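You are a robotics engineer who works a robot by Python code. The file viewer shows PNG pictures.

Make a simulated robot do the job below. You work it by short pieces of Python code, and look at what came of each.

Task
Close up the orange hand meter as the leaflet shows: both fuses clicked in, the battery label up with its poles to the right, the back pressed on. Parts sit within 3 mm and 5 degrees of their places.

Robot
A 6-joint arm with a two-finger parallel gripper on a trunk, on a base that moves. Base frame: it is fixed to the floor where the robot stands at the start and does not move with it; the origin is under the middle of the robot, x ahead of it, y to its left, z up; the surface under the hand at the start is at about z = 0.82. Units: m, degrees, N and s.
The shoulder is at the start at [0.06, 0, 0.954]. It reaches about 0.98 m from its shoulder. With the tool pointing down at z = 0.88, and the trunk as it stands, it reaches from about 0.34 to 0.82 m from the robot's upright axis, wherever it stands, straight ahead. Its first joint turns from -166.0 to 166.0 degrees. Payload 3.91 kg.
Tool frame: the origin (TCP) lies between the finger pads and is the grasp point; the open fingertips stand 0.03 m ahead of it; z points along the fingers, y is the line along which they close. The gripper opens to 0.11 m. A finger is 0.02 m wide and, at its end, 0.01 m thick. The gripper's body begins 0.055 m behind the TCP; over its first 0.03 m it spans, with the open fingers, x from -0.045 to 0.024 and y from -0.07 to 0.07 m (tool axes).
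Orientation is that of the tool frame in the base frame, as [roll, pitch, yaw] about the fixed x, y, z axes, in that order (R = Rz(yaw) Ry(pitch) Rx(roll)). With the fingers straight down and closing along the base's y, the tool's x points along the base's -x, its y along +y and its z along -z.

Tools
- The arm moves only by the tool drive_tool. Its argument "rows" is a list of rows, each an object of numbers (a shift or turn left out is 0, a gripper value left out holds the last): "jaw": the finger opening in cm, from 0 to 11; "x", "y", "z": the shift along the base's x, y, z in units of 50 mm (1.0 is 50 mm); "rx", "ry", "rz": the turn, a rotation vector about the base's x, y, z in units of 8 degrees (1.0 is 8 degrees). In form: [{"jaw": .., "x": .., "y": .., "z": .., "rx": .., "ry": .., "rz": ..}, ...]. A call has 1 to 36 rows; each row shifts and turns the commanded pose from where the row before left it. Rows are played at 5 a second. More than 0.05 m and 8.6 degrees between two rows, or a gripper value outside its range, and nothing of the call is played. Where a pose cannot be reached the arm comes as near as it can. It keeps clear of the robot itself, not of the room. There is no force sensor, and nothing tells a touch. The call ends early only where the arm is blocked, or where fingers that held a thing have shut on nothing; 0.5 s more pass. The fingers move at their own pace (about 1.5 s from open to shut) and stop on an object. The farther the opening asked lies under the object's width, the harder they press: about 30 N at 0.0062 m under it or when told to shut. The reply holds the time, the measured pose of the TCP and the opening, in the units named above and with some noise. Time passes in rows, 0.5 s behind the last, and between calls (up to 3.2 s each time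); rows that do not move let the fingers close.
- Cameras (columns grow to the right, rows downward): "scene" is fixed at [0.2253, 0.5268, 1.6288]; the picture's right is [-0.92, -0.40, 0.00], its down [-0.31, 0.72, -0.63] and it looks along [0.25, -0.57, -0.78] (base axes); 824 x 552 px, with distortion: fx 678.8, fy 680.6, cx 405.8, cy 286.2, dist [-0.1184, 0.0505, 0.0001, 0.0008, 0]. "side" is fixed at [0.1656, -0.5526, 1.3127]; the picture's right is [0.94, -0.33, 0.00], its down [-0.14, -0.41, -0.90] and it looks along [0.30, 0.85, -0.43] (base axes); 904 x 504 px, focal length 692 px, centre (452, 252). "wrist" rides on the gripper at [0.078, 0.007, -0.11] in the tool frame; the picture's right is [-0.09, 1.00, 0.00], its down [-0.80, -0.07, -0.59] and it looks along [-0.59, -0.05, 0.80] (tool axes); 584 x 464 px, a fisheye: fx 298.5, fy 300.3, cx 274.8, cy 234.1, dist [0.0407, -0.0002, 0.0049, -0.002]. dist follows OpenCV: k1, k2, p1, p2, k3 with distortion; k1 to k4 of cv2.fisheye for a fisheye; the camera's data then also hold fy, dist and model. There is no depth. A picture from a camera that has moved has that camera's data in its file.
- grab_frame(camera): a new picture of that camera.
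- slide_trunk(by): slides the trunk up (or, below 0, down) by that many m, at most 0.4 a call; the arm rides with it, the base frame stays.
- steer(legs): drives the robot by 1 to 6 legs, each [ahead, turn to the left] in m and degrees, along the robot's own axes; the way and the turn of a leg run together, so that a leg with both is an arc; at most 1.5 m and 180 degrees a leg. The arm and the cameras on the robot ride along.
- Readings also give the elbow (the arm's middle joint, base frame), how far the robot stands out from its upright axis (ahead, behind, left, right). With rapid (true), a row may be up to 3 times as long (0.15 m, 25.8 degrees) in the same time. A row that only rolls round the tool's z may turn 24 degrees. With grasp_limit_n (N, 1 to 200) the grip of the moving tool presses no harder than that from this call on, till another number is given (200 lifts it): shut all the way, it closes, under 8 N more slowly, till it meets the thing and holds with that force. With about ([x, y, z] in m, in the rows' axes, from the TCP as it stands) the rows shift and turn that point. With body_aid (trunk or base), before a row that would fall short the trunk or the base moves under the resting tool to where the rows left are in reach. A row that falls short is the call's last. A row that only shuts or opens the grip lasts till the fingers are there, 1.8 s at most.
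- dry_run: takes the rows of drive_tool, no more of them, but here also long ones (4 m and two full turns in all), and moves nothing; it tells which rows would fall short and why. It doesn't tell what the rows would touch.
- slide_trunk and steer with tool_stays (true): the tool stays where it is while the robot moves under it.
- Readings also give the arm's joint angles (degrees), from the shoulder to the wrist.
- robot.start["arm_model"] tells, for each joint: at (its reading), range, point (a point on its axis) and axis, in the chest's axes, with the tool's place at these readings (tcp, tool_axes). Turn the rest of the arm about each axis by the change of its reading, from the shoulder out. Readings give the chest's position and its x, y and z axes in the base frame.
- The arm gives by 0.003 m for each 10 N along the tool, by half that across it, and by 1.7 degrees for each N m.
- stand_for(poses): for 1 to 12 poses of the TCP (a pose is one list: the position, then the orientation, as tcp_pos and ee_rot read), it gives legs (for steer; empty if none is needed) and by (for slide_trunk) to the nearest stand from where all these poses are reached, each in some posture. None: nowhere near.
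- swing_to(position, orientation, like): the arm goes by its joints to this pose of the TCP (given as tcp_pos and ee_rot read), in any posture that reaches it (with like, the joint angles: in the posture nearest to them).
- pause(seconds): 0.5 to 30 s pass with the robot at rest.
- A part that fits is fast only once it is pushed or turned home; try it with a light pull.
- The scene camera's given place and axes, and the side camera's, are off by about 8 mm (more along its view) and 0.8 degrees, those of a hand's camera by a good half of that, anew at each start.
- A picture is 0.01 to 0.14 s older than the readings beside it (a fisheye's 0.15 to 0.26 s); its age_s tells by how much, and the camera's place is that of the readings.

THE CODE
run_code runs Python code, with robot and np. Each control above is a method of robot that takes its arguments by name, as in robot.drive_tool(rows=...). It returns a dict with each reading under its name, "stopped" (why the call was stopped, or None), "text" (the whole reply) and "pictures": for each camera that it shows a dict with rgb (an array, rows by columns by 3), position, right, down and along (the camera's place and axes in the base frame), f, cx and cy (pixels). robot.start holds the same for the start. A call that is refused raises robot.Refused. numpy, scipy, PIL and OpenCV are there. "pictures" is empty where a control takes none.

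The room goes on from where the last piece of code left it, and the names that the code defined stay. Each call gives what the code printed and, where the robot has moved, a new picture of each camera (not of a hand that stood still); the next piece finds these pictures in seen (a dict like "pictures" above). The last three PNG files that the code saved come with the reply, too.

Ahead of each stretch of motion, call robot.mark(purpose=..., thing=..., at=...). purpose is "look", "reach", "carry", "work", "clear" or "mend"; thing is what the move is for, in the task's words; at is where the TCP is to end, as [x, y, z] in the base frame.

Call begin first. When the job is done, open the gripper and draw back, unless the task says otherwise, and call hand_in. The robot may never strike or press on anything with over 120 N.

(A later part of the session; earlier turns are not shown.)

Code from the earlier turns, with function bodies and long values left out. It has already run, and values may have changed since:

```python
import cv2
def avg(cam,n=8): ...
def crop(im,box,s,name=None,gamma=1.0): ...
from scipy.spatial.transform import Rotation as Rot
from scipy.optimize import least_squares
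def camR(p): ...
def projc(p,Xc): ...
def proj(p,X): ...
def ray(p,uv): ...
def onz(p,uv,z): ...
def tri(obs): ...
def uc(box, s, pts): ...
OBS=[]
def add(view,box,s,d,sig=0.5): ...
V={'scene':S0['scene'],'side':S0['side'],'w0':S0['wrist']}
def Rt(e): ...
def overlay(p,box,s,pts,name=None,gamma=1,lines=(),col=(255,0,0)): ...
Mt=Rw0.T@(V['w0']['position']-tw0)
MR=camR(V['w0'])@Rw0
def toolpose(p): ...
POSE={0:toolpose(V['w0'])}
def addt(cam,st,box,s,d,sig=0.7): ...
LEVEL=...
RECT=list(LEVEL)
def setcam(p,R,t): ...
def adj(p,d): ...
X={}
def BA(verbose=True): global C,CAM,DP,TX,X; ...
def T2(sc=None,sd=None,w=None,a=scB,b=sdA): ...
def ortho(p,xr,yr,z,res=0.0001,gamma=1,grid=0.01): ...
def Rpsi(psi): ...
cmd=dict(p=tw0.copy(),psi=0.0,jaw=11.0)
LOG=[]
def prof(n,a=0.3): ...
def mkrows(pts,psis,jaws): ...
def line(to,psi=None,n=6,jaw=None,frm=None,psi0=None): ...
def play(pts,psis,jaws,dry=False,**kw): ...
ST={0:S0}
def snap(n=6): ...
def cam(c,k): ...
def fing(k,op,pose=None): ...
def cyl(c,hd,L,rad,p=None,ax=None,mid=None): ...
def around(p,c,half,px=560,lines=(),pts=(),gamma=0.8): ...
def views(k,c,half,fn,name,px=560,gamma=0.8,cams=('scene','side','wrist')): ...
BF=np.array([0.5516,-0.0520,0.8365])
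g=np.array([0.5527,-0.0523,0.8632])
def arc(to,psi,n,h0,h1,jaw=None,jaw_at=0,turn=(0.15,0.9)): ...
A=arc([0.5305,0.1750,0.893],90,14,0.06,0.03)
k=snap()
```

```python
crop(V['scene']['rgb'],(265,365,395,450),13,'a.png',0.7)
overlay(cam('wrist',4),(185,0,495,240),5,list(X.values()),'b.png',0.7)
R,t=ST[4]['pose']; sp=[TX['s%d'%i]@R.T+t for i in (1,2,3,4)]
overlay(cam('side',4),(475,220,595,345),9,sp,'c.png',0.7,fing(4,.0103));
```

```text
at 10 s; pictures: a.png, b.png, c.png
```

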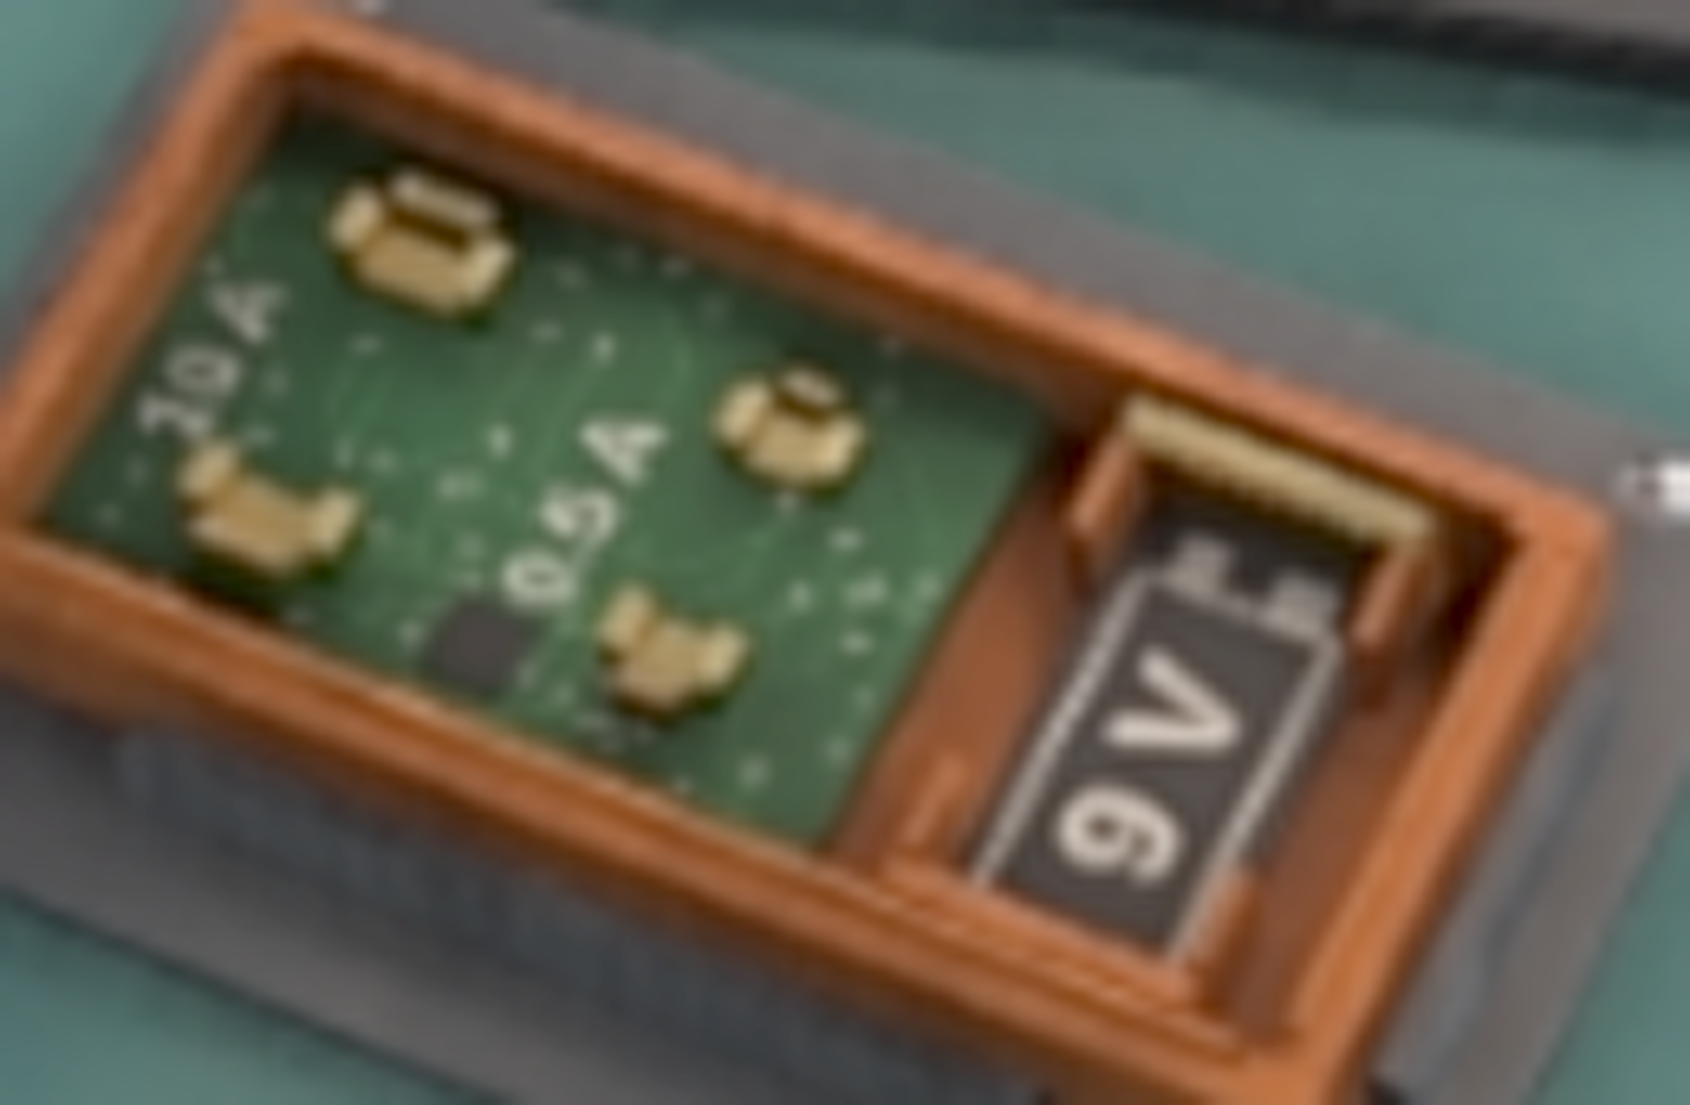

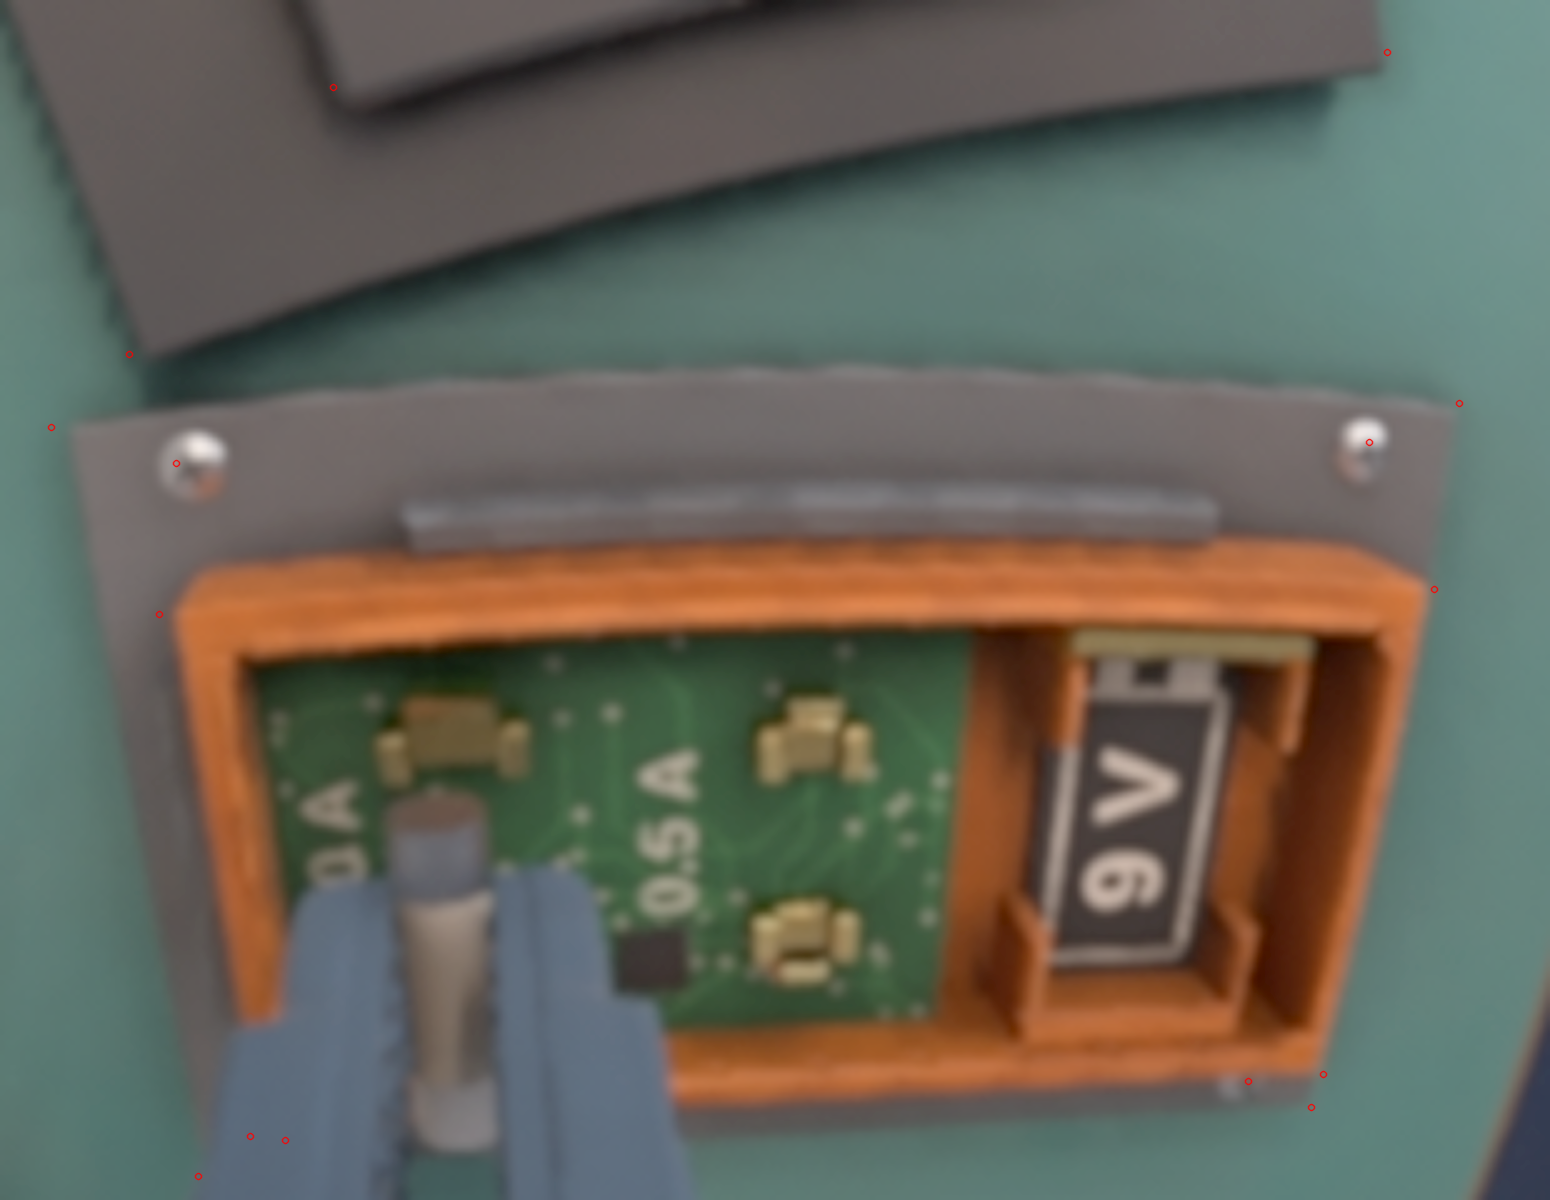

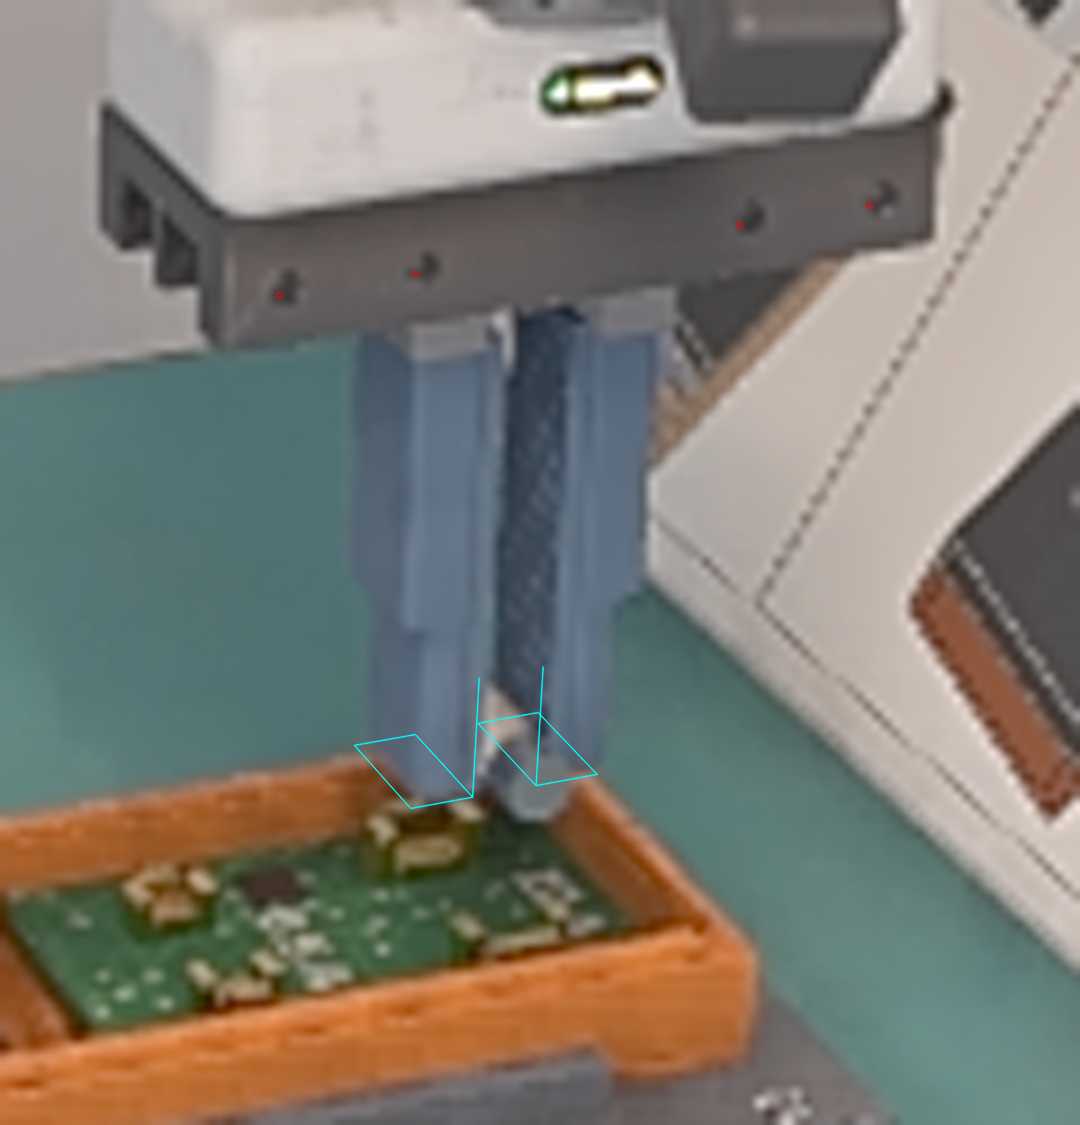

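```python
AM=robot.start['arm_model']
def FK(r):
    R=np.eye(3);t=np.zeros(3)
    for q,a,p,ax in zip(r['joint angles'],AM['at'],AM['point'],AM['axis']):
        ax=np.array(ax)
        if np.linalg.norm(ax)<.5: continue
        Q=Rot.from_rotvec(ax/np.linalg.norm(ax)*np.radians(q-a)).as_matrix(); p=np.array(p)
        t=t+R@(p-Q@p); R=R@Q
    return R@np.array(AM['tool_axes']).T, R@AM['tcp']+t+np.array([0,0,r['chest position'][2]])
for c,r in LOG:
    R,t=FK(r); print('fk',(t-c['p'])*1000,'tcp',(r['tcp_pos']-c['p'])*1000,Rot.from_matrix(R@Rpsi(c['psi']).T).as_rotvec(degrees=True))
def fused(k,i):
    c,r=LOG[i]; R1,t1=FK(r); R2,t2=toolpose(ST[k]['wrist'])
    return Rot.from_matrix([R1,R2,Rt(r['ee_rot'])]).mean().as_matrix(),(2*t1+t2+r['tcp_pos'])/4
POSE[1]=fused(1,0);POSE[4]=fused(4,3)
w4=((185,0),5); w4b=((200,100),6); scC=((265,365),13); sdC=((475,220),9)
add('w4',*w4,dict(bk_fl=(148,360),bk_nl=(1383,68),pl_fr=(72,429),pl_nr=(1457,412),sc_fr=(194,465),sc_nr=(1364,449),cs_fr=(175,617),cs_nr=(1429,591),cs_nl=(1316,1070),pl_nl=(1303,1103)),0.6)
add('w4',*w4b,dict(d1=(645,255),d2=(608,378),d3=(934,394),d4=(1001,407),d5=(1038,336),d6=(1023,500),d7=(585,262),d8=(924,181),chip=(692,553),
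  BRf=(381,312),BRn=(527,300),SRf=(836,308),SRn=(938,304),SLf=(828,530),SLn=(927,525),SLe=(873,567),SRe=(890,262),gold_f=(1200,178),gold_n=(1485,182),bt_f=(1198,293),bt_n=(1458,303),bu_f=(1160,512),bu_n=(1412,512)),0.6)
add('scene',*scC,dict(d1=(603,346),d2=(500,439),d3=(800,596),d4=(855,641),d5=(928,585),d6=(838,750),d7=(547,332),d8=(892,345),chip=(482,642),
  BRf=(355,213),BRn=(490,263),BLf=(208,470),BLn=(335,518),BRe=(445,197),SRf=(740,405),SRn=(838,445),SLf=(625,615),SLn=(722,655),SRe=(808,385),gold_f=(1128,412),gold_n=(1430,527),bt_f=(1083,520),bt_n=(1365,640),bu_f=(950,760),bu_n=(1240,878)),0.4)
add('side',*sdC,dict(chip=(270,885),BLf=(470,812),BLn=(382,827),BRn=(466,927),SLf=(203,880),SLn=(135,890),SRf=(268,963),SRn=(203,973),d2=(378,925),d3=(153,976),d4=(104,978)),0.5)
addt('side',4,*sdC,{'s1':(288,289),'s2':(426,267),'s3':(751,217),'s4':(881,198)},0.5)
LEVEL.append(['d%d'%i for i in range(1,9)]);LEVEL.append(['BRf','BRn','BLn','BLf']);LEVEL.append(['SRf','SRn','SLn','SLf']);LEVEL.append(['bt_f','bt_n','bu_n','bu_f'])
RECT+=LEVEL[-3:]
import inspect
BA.__code__=BA.__code__  # same solver, looser pose prior below
import types
def swap(code):
    cs=[]
    for c in code.co_consts:
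        cs.append(swap(c) if isinstance(c,types.CodeType) else (0.0015 if c==0.0007 and isinstance(c,float) else (0.00035 if isinstance(c,float) and c==0.0002 else c)))
    return code.replace(co_consts=tuple(cs))
BA.__code__=swap(BA.__code__)
BA()
```

```text
fk [-1.0883 -0.5929 -0.6444] tcp [-0.4 -1.5 -1.9] [ 0.1931  0.2746 -0.216 ]
fk [-0.6604 -0.25    0.4214] tcp [-0.6  0.5 -1.1] [0.1664 0.1768 0.2653]
fk [0.2521 0.2224 0.0127] tcp [ 0.   0.7 -2.5] [ 0.1665  0.1769 -0.0344]
fk [-0.8123  0.7176 -0.1667] tcp [-0.1 -0.4 -1. ] [-0.0317  0.0886  0.3055]
scene rms 0.38 [('d8', [-0.3, 2.9]), ('bu_f', [0.8, -0.8])]
side rms 0.35 [('d2', [0.4, 2.1])]
w0 rms 0.34 []
w1 rms 0.17 []
w4 rms 0.32 []
tool scene 0 rms 0.21 []
tool scene 1 rms 0.20 []
tool side 0 rms 0.18 []
tool side 1 rms 0.20 []
tool side 4 rms 0.25 []
tool wrist 0 rms 0.68 []
tool wrist 1 rms 0.31 []
[[ 0.001   0.0015  0.0163  0.0074 -0.0086  0.004 ]
 [-0.0008 -0.0051 -0.006  -0.0045  0.0013  0.0027]
 [-0.0004  0.0021 -0.0037  0.0076 -0.0031  0.0069]]
sd [[0.0018 0.0022 0.0016 0.0025 0.002  0.0016]
 [0.0013 0.0013 0.0014 0.0017 0.0017 0.0015]
 [0.0003 0.0004 0.0005 0.0018 0.0017 0.002 ]]
[[-0.0003  0.     -0.0002 -0.0008  0.0009  0.0002]
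 [ 0.0001  0.     -0.0002  0.0004  0.0002 -0.0002]
 [ 0.0001 -0.0001  0.0004  0.0006  0.0008  0.0003]]
BLf [0.5355 0.1909 0.8427] [0.0006 0.0006 0.0007]
BLn [0.5211 0.1909 0.8428] [0.0005 0.0006 0.0007]
BRe [0.5831 0.0884 0.7028] [0.0007 0.0008 0.0004]
BRf [0.5356 0.1597 0.8429] [0.0005 0.0005 0.0007]
BRn [0.5211 0.1596 0.8428] [0.0004 0.0005 0.0007]
SLe [0.412  0.3763 0.522 ] [0.0015 0.0013 0.0008]
SLf [0.4906 0.1879 0.8409] [0.0005 0.0005 0.0007]
SLn [0.4799 0.1879 0.841 ] [0.0005 0.0005 0.0007]
SRe [0.4855 0.158  0.8414] [0.0005 0.0005 0.0009]
SRf [0.4907 0.1628 0.841 ] [0.0004 0.0005 0.0007]
SRn [0.4801 0.1627 0.841 ] [0.0004 0.0005 0.0007]
bk_fl [0.5597 0.1125 0.8294] [0.0005 0.0005 0.0007]
bk_fr [0.5763 0.0431 0.8294] [0.0005 0.0006 0.0007]
bk_nl [0.4127 0.0775 0.8293] [0.0005 0.0005 0.0006]
bk_nr [0.4292 0.008  0.8294] [0.0005 0.0005 0.0006]
bs_fl [0.5335 0.086  0.8389] [0.0005 0.0006 0.0007]
bs_fr [0.5409 0.0536 0.839 ] [0.0005 0.0006 0.0007]
bs_nl [0.4474 0.0658 0.8388] [0.0005 0.0006 0.0007]
bs_nr [0.455  0.0335 0.8391] [0.0005 0.0006 0.0007]
bt_f [0.4533 0.1614 0.8419] [0.0005 0.0005 0.0008]
bt_n [0.4224 0.1621 0.8419] [0.0005 0.0006 0.0007]
bu_f [0.4538 0.1879 0.8413] [0.0005 0.0006 0.0008]
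bu_n [0.4229 0.1885 0.8415] [0.0005 0.0006 0.0008]
bw_l [ 0.5492 -0.0398  0.8356] [0.0005 0.001  0.0016]
bw_r [ 0.5537 -0.0629  0.8376] [0.0005 0.0008 0.0014]
card_fl [ 0.5663 -0.0185  0.8227] [0.0006 0.0006 0.0007]
card_fr [ 0.5805 -0.077   0.8227] [0.0005 0.0005 0.0007]
card_nl [ 0.4787 -0.0398  0.8227] [0.0004 0.0005 0.0006]
card_nr [ 0.4929 -0.0983  0.8228] [0.0005 0.0005 0.0006]
chip [0.5044 0.1935 0.8342] [0.0005 0.0006 0.0008]
cs_fl [0.5583 0.2111 0.8424] [0.0005 0.0007 0.0007]
cs_fr [0.5582 0.1402 0.8425] [0.0005 0.0005 0.0007]
cs_nl [0.4061 0.2112 0.8423] [0.0006 0.0006 0.0007]
cs_nr [0.4061 0.1403 0.8425] [0.0005 0.0005 0.0007]
d1 [0.509  0.1589 0.8339] [0.0005 0.0005 0.0007]
d2 [0.5133 0.1725 0.8341] [0.0005 0.0006 0.0007]
d3 [0.4781 0.1759 0.8338] [0.0005 0.0005 0.0007]
d4 [0.4707 0.1778 0.8338] [0.0005 0.0006 0.0007]
d5 [0.4671 0.1696 0.8338] [0.0005 0.0005 0.0007]
d6 [0.4671 0.1892 0.8338] [0.0005 0.0006 0.0007]
d7 [0.5151 0.1595 0.8338] [0.0005 0.0005 0.0007]
d8 [0.4807 0.1513 0.8343] [0.0005 0.0007 0.0008]
gold_f [0.4546 0.1489 0.8433] [0.0005 0.0005 0.0009]
gold_n [0.4221 0.1486 0.8429] [0.0005 0.0005 0.0009]
pl_fl [0.5717 0.2315 0.8228] [0.0006 0.0007 0.0008]
pl_fr [0.5717 0.1201 0.8228] [0.0005 0.0005 0.0007]
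pl_nl [0.3924 0.2313 0.8227] [0.0006 0.0007 0.0007]
pl_nr [0.3925 0.1199 0.8229] [0.0005 0.0005 0.0007]
sb_f [ 0.5194 -0.0542  0.8266] [0.0005 0.0006 0.001 ]
sb_n [ 0.5067 -0.0626  0.8272] [0.0005 0.0006 0.001 ]
sc_fl [0.557  0.2249 0.8243] [0.0006 0.0007 0.0008]
sc_fr [0.5571 0.1264 0.8242] [0.0005 0.0005 0.0007]
sc_nl [0.4067 0.2244 0.8242] [0.0006 0.0007 0.0007]
sc_nr [0.4071 0.1261 0.8243] [0.0005 0.0005 0.0007]
sf_f [ 0.5269 -0.0493  0.826 ] [0.0005 0.0006 0.001 ]
sf_n [ 0.4992 -0.0672  0.8265] [0.0005 0.0006 0.001 ]
y_if [ 0.4222 -0.048   0.8361] [0.0005 0.0005 0.0006]
y_in [ 0.4004 -0.0398  0.836 ] [0.0005 0.0005 0.0006]
y_pf [ 0.4262 -0.0373  0.8361] [0.0004 0.0005 0.0006]
y_pn [ 0.4044 -0.0291  0.836 ] [0.0005 0.0005 0.0006]
Li+ [0.01   0.0554 0.03  ]
Li- [-0.0098  0.0555  0.0301]
Li26+ [0.0098 0.0135 0.0299]
Li26- [-0.0097  0.0133  0.0298]
Lo+ [0.0099 0.065  0.0299]
Lo- [-0.0098  0.0647  0.0298]
Ri+ [ 0.0098 -0.0554  0.0298]
Ri- [-0.0098 -0.0554  0.03  ]
Ri26+ [ 0.0099 -0.0136  0.0299]
Ri26- [-0.0097 -0.0134  0.0298]
Ro+ [ 0.01   -0.0649  0.0298]
Ro- [-0.0098 -0.0648  0.0298]
s1 [ 0.0233  0.0458 -0.0639]
s2 [ 0.0233  0.0251 -0.064 ]
s3 [ 0.0234 -0.0252 -0.0639]
s4 [ 0.0234 -0.0458 -0.0638]
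at 10 s; pictures: none, as the robot has not moved
```

```python
OBS[:]=[o for o in OBS if o[1] not in('d8','BRe','SLe') and o[:2]!=('side','d2')]
for n in('d8','BRe','SLe'): X.pop(n)
LEVEL[-4].remove('d8')
BA(False)
mean=lambda L:np.mean([X[n] for n in L],0)
def rect(L):
    q=np.array([X[n] for n in L]); a=(q[0]-q[1]+q[3]-q[2])/2; b=(q[2]-q[1]+q[3]-q[0])/2
    print(L[0],q.mean(0),'len %.4f hd %.2f wid %.4f hd %.2f'%(np.linalg.norm(a),np.degrees(np.arctan2(a[1],a[0])),np.linalg.norm(b),np.degrees(np.arctan2(b[1],b[0]))-90))
for L in RECT: rect(L)
def bapose(s):
    d=DP[sorted(POSE).index(s)]; R,t=POSE[s]; return Rot.from_rotvec(d[3:]).as_matrix()@R,t+d[:3]
def wcam(k,pose): 
    R,t=pose; return adj(setcam(ST[k]['wrist'],MR@R.T,t+R@Mt),CAM[12:18])
for s in POSE: ST[s]['pose']=bapose(s)
R,t=ST[4]['pose']; print(t,(t-cmd['p'])*1000,Rot.from_matrix(R@Rpsi(90).T).as_rotvec(degrees=True))
FT=np.array([-0.0005,0,0.0262]); c=R@FT+t; print(c)
views(4,c,0.028,lambda p:cyl(c,0,.038,.00515,p,ax=R[:,0],mid=.022),'a.png',gamma=.7)
print(tri([(C['scene'],uc(*scC,(1338,642))),(C['w4'],uc(*w4b,(1378,233)))]))
```

```text
scene rms 0.26 []
side rms 0.27 []
w0 rms 0.34 []
w1 rms 0.17 []
w4 rms 0.29 []
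tool scene 0 rms 0.20 []
tool scene 1 rms 0.20 []
tool side 0 rms 0.18 []
tool side 1 rms 0.19 []
tool side 4 rms 0.23 []
tool wrist 0 rms 0.67 []
tool wrist 1 rms 0.31 []
[[ 0.001   0.0017  0.0162  0.0072 -0.0087  0.0041]
 [-0.0007 -0.005  -0.006  -0.0047  0.0015  0.0028]
 [-0.0004  0.0021 -0.0036  0.0073 -0.0031  0.0068]]
sd [[0.0018 0.0022 0.0016 0.0025 0.002  0.0016]
 [0.0013 0.0013 0.0014 0.0017 0.0017 0.0015]
 [0.0003 0.0004 0.0005 0.0018 0.0017 0.002 ]]
[[-0.0003  0.     -0.0002 -0.0008  0.0008  0.0003]
 [ 0.0001  0.     -0.0001  0.0004  0.0002 -0.0002]
 [ 0.0001 -0.0001  0.0003  0.0005  0.0008  0.0003]]
card_fr [ 0.5296 -0.0584  0.8228] len 0.0902 hd 13.65 wid 0.0602 hd 13.64
bk_fr [0.4945 0.0603 0.8294] len 0.1512 hd 13.40 wid 0.0714 hd 13.39
bs_fr [0.4942 0.0597 0.839 ] len 0.0883 hd 13.19 wid 0.0332 hd 13.16
pl_fr [0.4821 0.1757 0.8228] len 0.1792 hd 0.05 wid 0.1114 hd 0.02
sc_fr [0.4819 0.1755 0.8243] len 0.1502 hd 0.16 wid 0.0984 hd 0.16
cs_fr [0.4822 0.1757 0.8424] len 0.1521 hd -0.03 wid 0.0709 hd -0.02
y_pf [ 0.4133 -0.0385  0.8361] len 0.0233 hd -20.57 wid 0.0114 hd -200.59
BRf [0.5283 0.1753 0.8428] len 0.0145 hd 0.34 wid 0.0313 hd 0.15
SRf [0.4853 0.1753 0.841 ] len 0.0107 hd 0.21 wid 0.0251 hd 0.34
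bt_f [0.4381 0.175  0.8416] len 0.0309 hd -1.19 wid 0.0264 hd -1.12
[0.5299 0.1752 0.8928] [-0.5903  0.2476 -0.2462] [0.0105 0.0626 0.2724]
[0.5299 0.1758 0.8666]
box (266, 362) s 13.333333333333334
box (508, 280) s 14.0
box (223, 143) s 5.490196078431373
(array([0.4277, 0.1584, 0.8318]), [array([-0.1,  0. ]), array([ 0.2, -0.2])])
at 10 s; pictures: a.png
```

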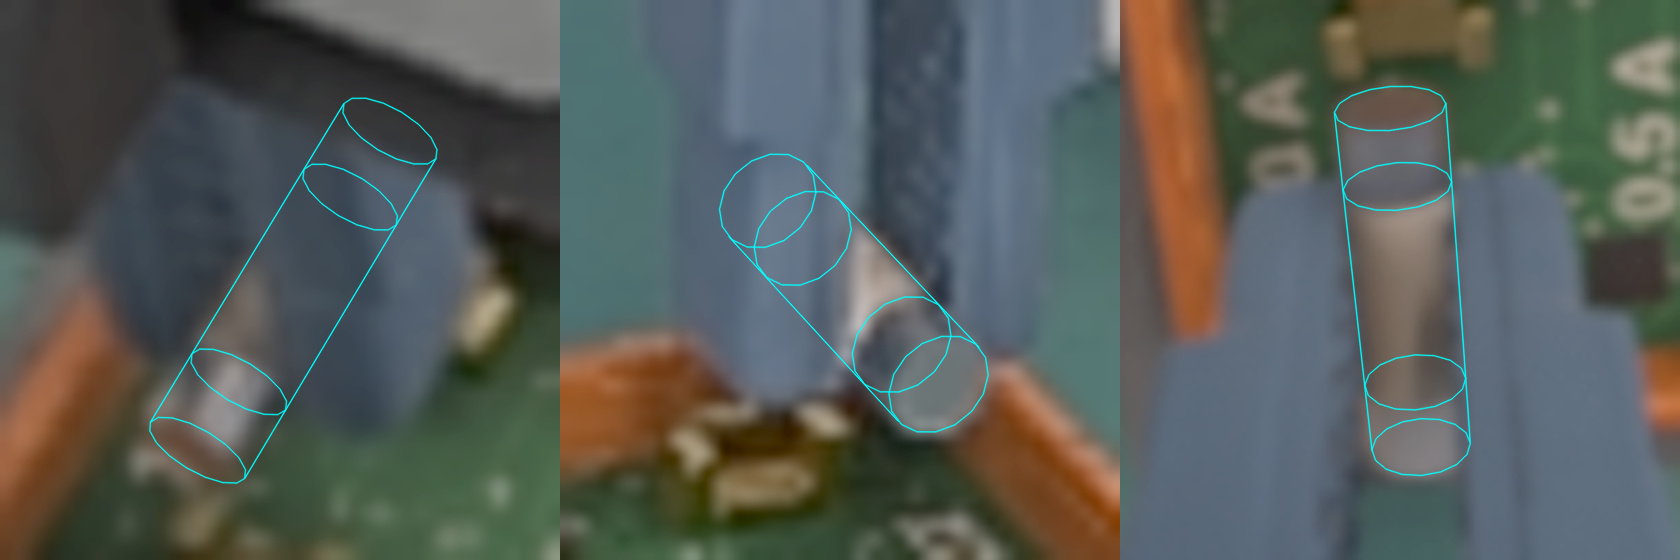

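```python
from scipy.ndimage import map_coordinates, gaussian_filter
def vispose(k,ref,patches,init=None,show=True):
    """tool pose of state k from aligning flat patches (x,y,z,hx,hy) with the wrist picture of state ref"""
    pr=wcam(ref,ST[ref]['pose']); R0,t0=fused(k,len(LOG)-1) if init is None else init
    PT=[]
    for x,y,z,hx,hy in patches:
        a,b=np.meshgrid(np.arange(-hx,hx,.0005),np.arange(-hy,hy,.0005)); PT.append(np.c_[x+a.ravel(),y+b.ravel(),np.full(a.size,z)])
    def samp(g,p,Q):
        u=proj(p,Q); v=map_coordinates(g,[u[:,1],u[:,0]],order=1,mode='nearest'); v=v-v.mean(); return v/(np.linalg.norm(v)+1e-6)
    d=np.zeros(6)
    for sg in(3,1.5,.6):
        g0=gaussian_filter(ST[ref]['wrist']['rgb'].astype(float)@[.5,.35,.15],sg); g1=gaussian_filter(ST[k]['wrist']['rgb'].astype(float)@[.5,.35,.15],sg)
        T=[samp(g0,pr,Q) for Q in PT]
        mk=lambda d:(Rot.from_rotvec(d[3:]*1e-3).as_matrix()@R0,t0+d[:3]*1e-3)
        def f(d):
            p=wcam(k,mk(d)); return np.concatenate([samp(g1,p,Q)-a for Q,a in zip(PT,T)]+[d*np.r_[[.02]*3,[.02]*3]])
        d=least_squares(f,d,diff_step=None,x_scale=1).x
    pose=mk(d); p=wcam(k,pose); ST[k]['pose']=pose; C['w%d'%k]=p
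    if show: print('vis',pose[1],'err mm',(pose[1]-cmd['p'])*1000,'rot',Rot.from_matrix(pose[0]@Rpsi(cmd['psi']).T).as_rotvec(degrees=True),'d',d,'ncc',np.array([samp(g1,p,Q)@a for Q,a in zip(PT,T)]))
    return pose
def cam(c,k):
    if c=='wrist': return wcam(k,ST[k]['pose'])
    q=dict(C[c]); q['rgb']=ST[k][c]['rgb']; return q
PM=dict(scf=(*X['sc_fr'],.006,.005),scn=(*X['sc_nr'],.006,.005),plf=(*X['pl_fr'],.005,.005),pln=(*X['pl_nr'],.005,.005),nine=(.438,.175,.8315,.009,.015),dots=(.4725,.178,.8338,.007,.012),csf=(*X['cs_fr'],.005,.005),csn=(*X['cs_nr'],.005,.005))
r=play(*line([0.5288,0.1746,0.8755],89.9,5)); k=snap()
R,t=vispose(k,4,PM.values()); FT=np.array([-0.0005,-.0001,0.0263]); c=R@FT+t; print('fuse',c)
views(k,c,0.03,lambda p:[],'a.png',gamma=.7)
```

```text
stopped None t 11.6 cmd {'p': array([0.5288, 0.1746, 0.8755]), 'psi': np.float64(89.9), 'jaw': 0} 
 tcp [0.5291, 0.1749, 0.8739] [179.9, 0.0, -90.2] open 0.0089 joints [-20.5, 24.8, 0.0, 107.7, 0.0, 47.6, -69.3] chest [-0.0007, -0.0003, 0.9548]
state 5 [0.5284 0.1749 0.8751] err mm [-0.3739  0.256  -0.3524] [ 0.0496  0.0928 -0.1437]
vis [0.5282 0.1747 0.8734] err mm [-0.6224  0.0622 -2.0678] rot [-0.0683  0.1073 -0.155 ] d [-0.3598 -0.3776 -1.4361 -1.2952  0.2379 -0.7352] ncc [0.9894 0.9936 0.9758 0.974  0.9978 0.9832 0.9919 0.9942]
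fuse [0.5282 0.1751 0.8471]
box (268, 368) s 12.727272727272727
box (504, 291) s 12.727272727272727
box (219, 139) s 5.090909090909091
at 12 s; pictures: scene, wrist, side, a.png
```

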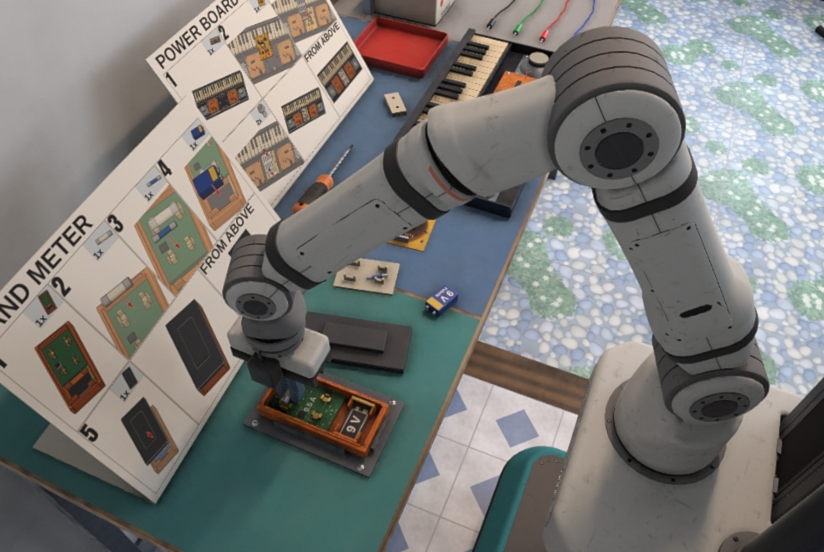

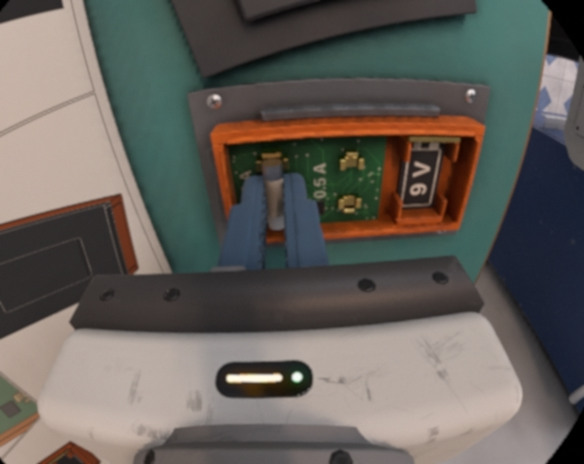

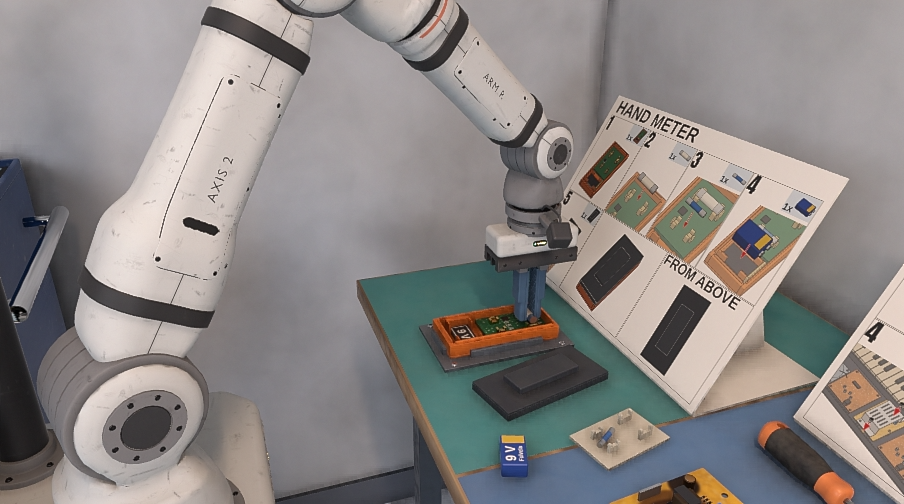

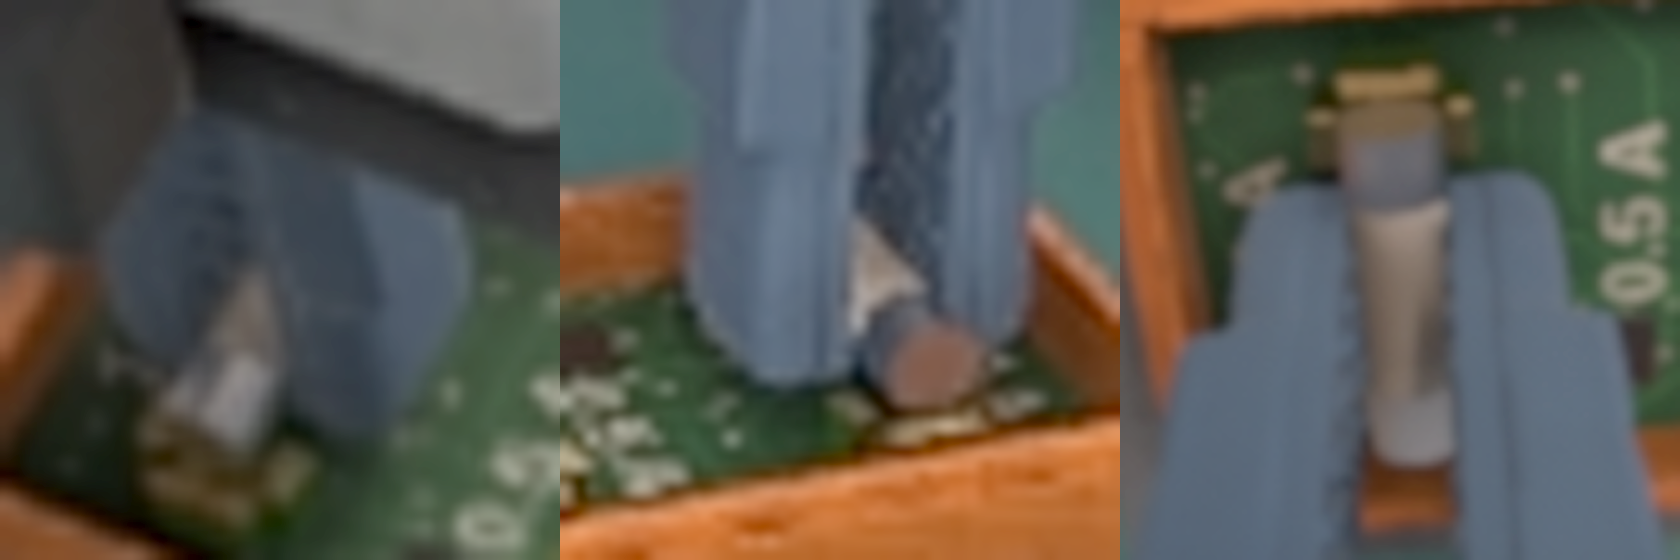

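```python
robot.mark(purpose='work',thing='big fuse',at=[0.5283,0.175,0.868])
r=play(*line([0.5288,0.1747,0.8640],89.9,7)); k=snap()
R,t=vispose(k,4,PM.values()); c=R@FT+t; print('fuse',c)
views(k,c,0.03,lambda p:cyl(c,0,.038,.00515,p,ax=R[:,0]),'a.png',gamma=.7)
```

```text
stopped None t 13.2 cmd {'p': array([0.5288, 0.1747, 0.864 ]), 'psi': np.float64(89.9), 'jaw': 0} 
 tcp [0.5292, 0.1744, 0.868] [-179.9, 0.0, -90.2] open 0.0089 joints [-20.5, 25.3, 0.0, 108.0, 0.0, 46.6, -69.4] chest [-0.0007, 0.0005, 0.9545]
state 6 [0.5286 0.1742 0.8685] err mm [-0.2008 -0.5373  4.4836] [ 0.0492 -0.1987 -0.0797]
vis [0.5282 0.175  0.8675] err mm [-0.6366  0.3207  3.461 ] rot [-0.0338 -0.1797 -0.1745] d [-0.7275  0.1728 -1.156  -1.0933 -0.8218 -2.0323] ncc [0.991  0.987  0.9873 0.9165 0.9946 0.9729 0.9895 0.986 ]
fuse [0.5283 0.1755 0.8412]
box (269, 371) s 12.727272727272727
box (505, 295) s 13.333333333333334
box (219, 139) s 5.090909090909091
at 13 s; pictures: scene, wrist, side, a.png
```

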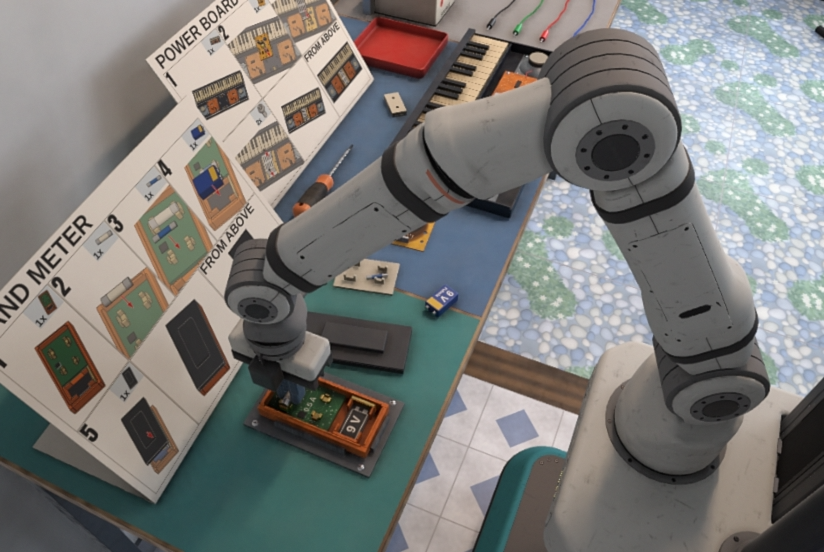

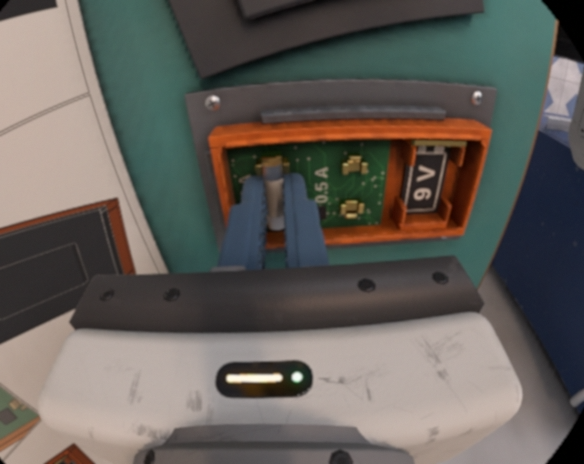

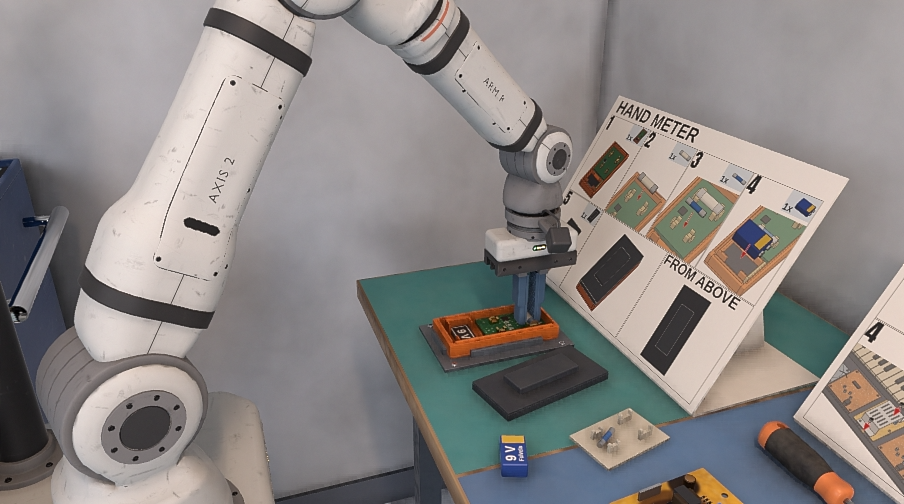

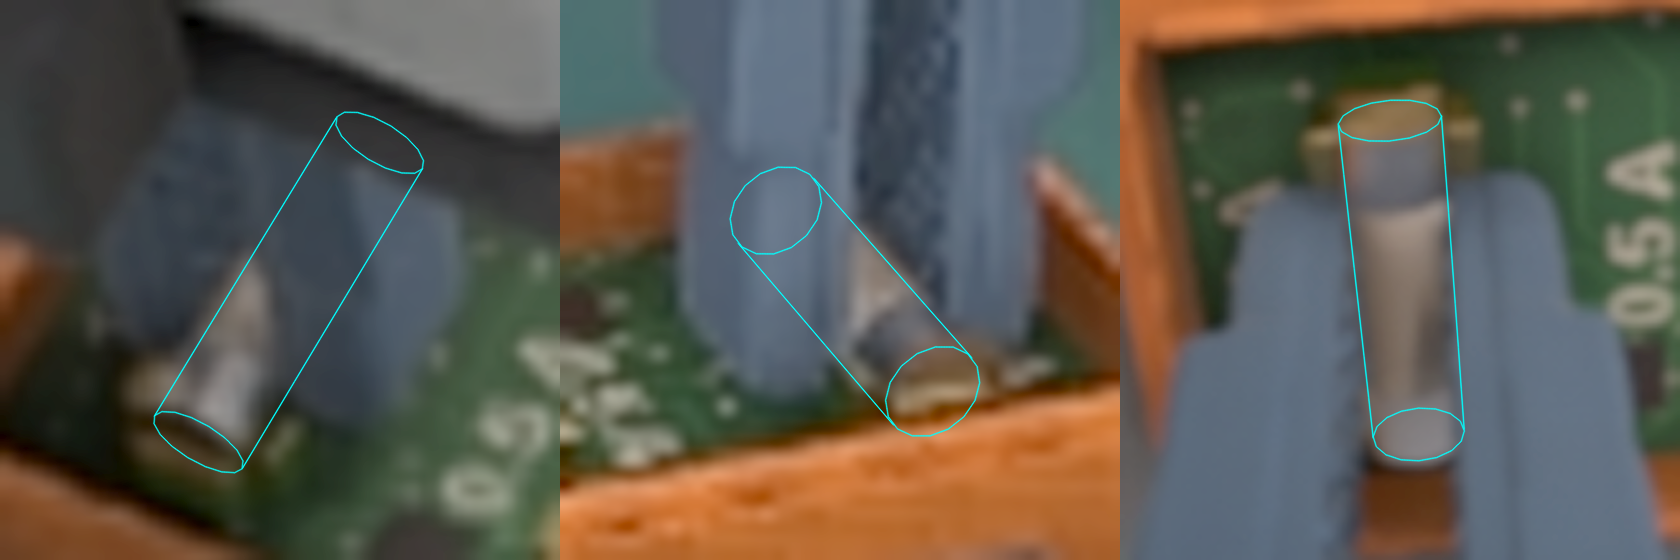

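```python
r=play(*line([0.5288,0.1747,0.8700],89.9,3)); k=snap()
R,t=vispose(k,4,PM.values()); c=R@FT+t; print('fuse',c, 'fk',FK(r)[1],FK(LOG[-2][1])[1],FK(LOG[-3][1])[1])
views(k,c,0.03,lambda p:[],'a.png',gamma=.7)
```

```text
stopped None t 14.0 cmd {'p': array([0.5288, 0.1747, 0.87  ]), 'psi': np.float64(89.9), 'jaw': 0} 
 tcp [0.5292, 0.1744, 0.8681] [-180.0, 0.0, -90.2] open 0.0089 joints [-20.5, 25.3, 0.0, 108.0, 0.1, 46.8, -69.4] chest [0.0008, -0.0002, 0.954]
state 7 [0.5273 0.1748 0.8691] err mm [-1.4979  0.1472 -0.8537] [ 0.0434  0.0344 -0.117 ]
vis [0.5283 0.175  0.8674] err mm [-0.5416  0.3411 -2.5967] rot [-0.0214 -0.0283 -0.1394] d [ 0.0725  0.0253 -1.1545 -0.8374 -1.3552 -0.8033] ncc [0.9906 0.9913 0.9878 0.9341 0.9954 0.9781 0.9899 0.9842]
fuse [0.5284 0.1755 0.8411] fk [0.5281 0.1754 0.8685] [0.5289 0.1754 0.869 ] [0.5283 0.1752 0.8752]
box (269, 371) s 12.727272727272727
box (505, 295) s 13.333333333333334
box (219, 139) s 5.090909090909091
at 14 s; pictures: scene, wrist, side, a.png
```

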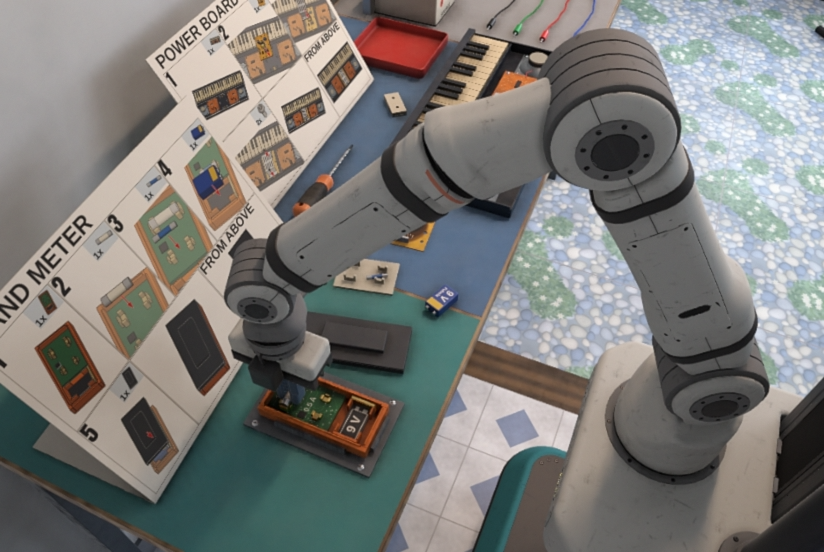

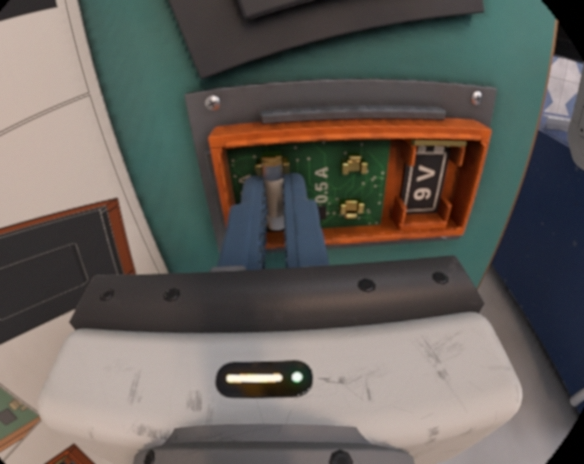

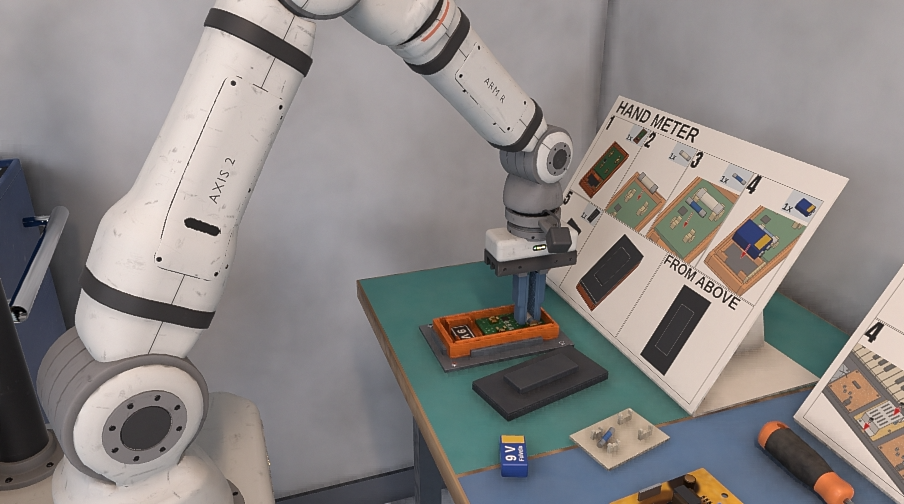

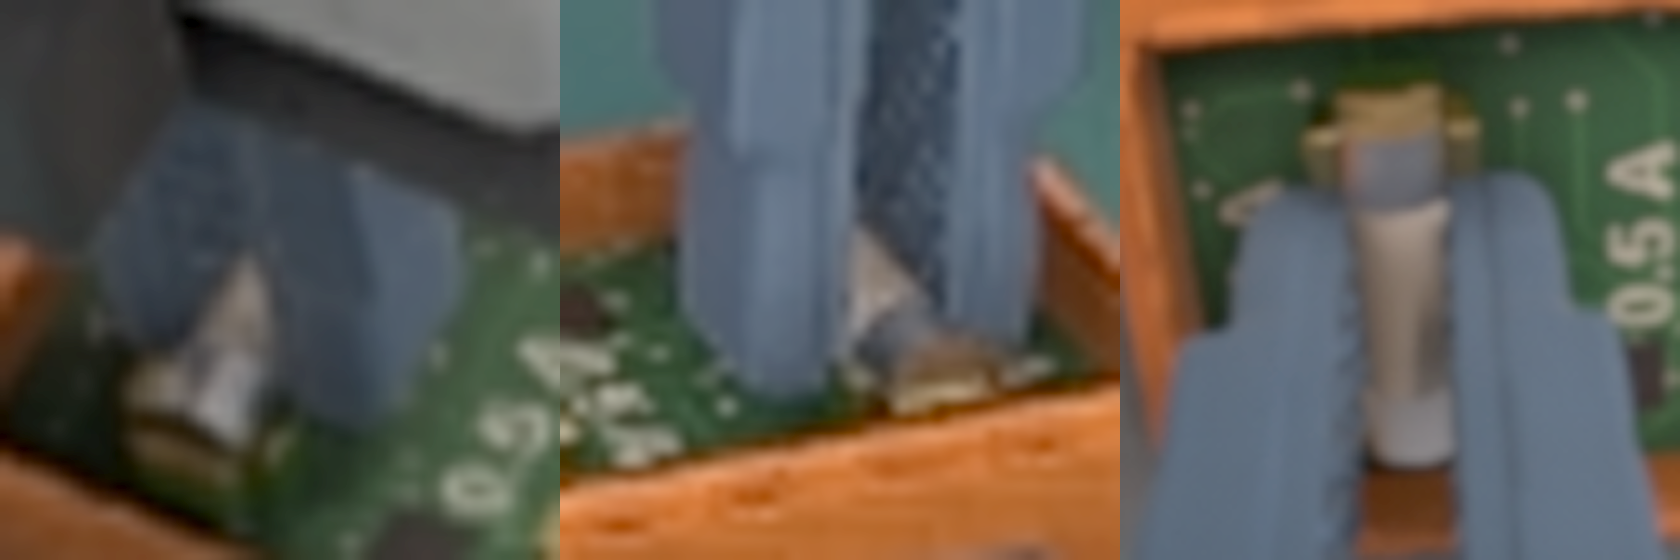

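```python
print([ (j,ST[j]['wrist']['age_s'],ST[j]['side']['age_s']) for j in ST], [l[1]['pictures'].keys() for l in LOG])
print(LOG[-1][1]['text'])
k=snap(); R,t=vispose(k,4,PM.values())
def shift(c,k0,k1,box):
    x0,y0,x1,y1=box; g=lambda k:cv2.cvtColor(ST[k][c]['rgb'],cv2.COLOR_RGB2GRAY).astype(np.float32)
    T=g(k0)[y0:y1,x0:x1]; I=g(k1); m=cv2.matchTemplate(I,T,cv2.TM_CCOEFF_NORMED); loc=cv2.minMaxLoc(m)[3]
    W=np.array([[1,0,loc[0]],[0,1,loc[1]]],np.float32); cc,W=cv2.findTransformECC(T,I,W,cv2.MOTION_TRANSLATION,(3,100,1e-6),None,3)
    return W[:,2]-[x0,y0]
p4=ST[4]['pose'][0]@[.023,0,-.07]+ST[4]['pose'][1]
for j in (5,6,7,8):
    pj=ST[j]['pose'][0]@[.023,0,-.07]+ST[j]['pose'][1]
    print(j,shift('side',4,j,(492,222,575,252)),proj(C['side'],pj)-proj(C['side'],p4))
for j in (4,5,7):
    L=ST[j]['wrist']['raw']; print(j,[np.round(cv2.phaseCorrelate(L[0][100:230,330:480,1],a[100:230,330:480,1])[0],2) for a in L])
```

```text
[(0, 0.236, 0.074), (1, 0.248, 0.119), (2, 0.256, 0.127), (3, 0.238, 0.076), (4, 0.234, 0.072), (5, 0.232, 0.07), (6, 0.23, 0.068), (7, 0.229, 0.067)] [dict_keys([]), dict_keys([]), dict_keys([]), dict_keys([]), dict_keys([]), dict_keys([]), dict_keys([])]
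t: 14.0
tcp_pos: [0.5292, 0.1744, 0.8681]
ee_rot: [-180.0, 0.0, -90.2]
opening: 0.0089
joint angles: [-20.5, 25.3, 0.0, 108.0, 0.1, 46.8, -69.4]
elbow: [0.2545, 0.0727, 1.2977]
joints allow a turn about the tool's z of: [240.0, -100.0]
trunk travel left (down, up): [-0.379, 0.231]
robot x, y, heading: [0.003, 0.0023, -0.1]
stands out: [0.585, 0.26, 0.263, 0.263]
chest position: [0.0008, -0.0002, 0.954]
chest axes: [[1.0, 0.0, 0.0], [0.0, 1.0, 0.0], [0.0, 0.0, 1.0]]
state 8 [0.5273 0.1748 0.8691] err mm [-1.4979  0.1472 -0.8537] [ 0.0434  0.0344 -0.117 ]
vis [0.5283 0.175  0.8674] err mm [-0.5376  0.3361 -2.5895] rot [-0.0215 -0.0274 -0.1378] d [ 0.0764  0.0203 -1.1473 -0.8391 -1.3392 -0.7742] ncc [0.9908 0.9918 0.9873 0.9386 0.9955 0.978  0.9902 0.9846]
5 [-2.2487 13.4883] [[-2.0443 14.2878]]
6 [-2.7643 17.7539] [[-2.6807 18.4962]]
7 [-2.5837 17.6983] [[-2.4744 18.5055]]
8 [-2.5929 17.693 ] [[-2.4683 18.5013]]
4 [array([0. , 0.5]), array([-0.05,  0.46]), array([-0.03,  0.48]), array([-0.04,  0.49]), array([-0.05,  0.48]), array([-0.02,  0.46])]
5 [array([-0. ,  0.5]), array([0.03, 0.49]), array([0.  , 0.51]), array([-0.  ,  0.51]), array([-0.01,  0.51]), array([-0.  ,  0.49])]
7 [array([0. , 0.5]), array([-0.01,  0.48]), array([0.01, 0.47]), array([0.04, 0.48]), array([0.  , 0.47]), array([-0.  ,  0.49])]
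at 14 s; pictures: none, as the robot has not moved
```

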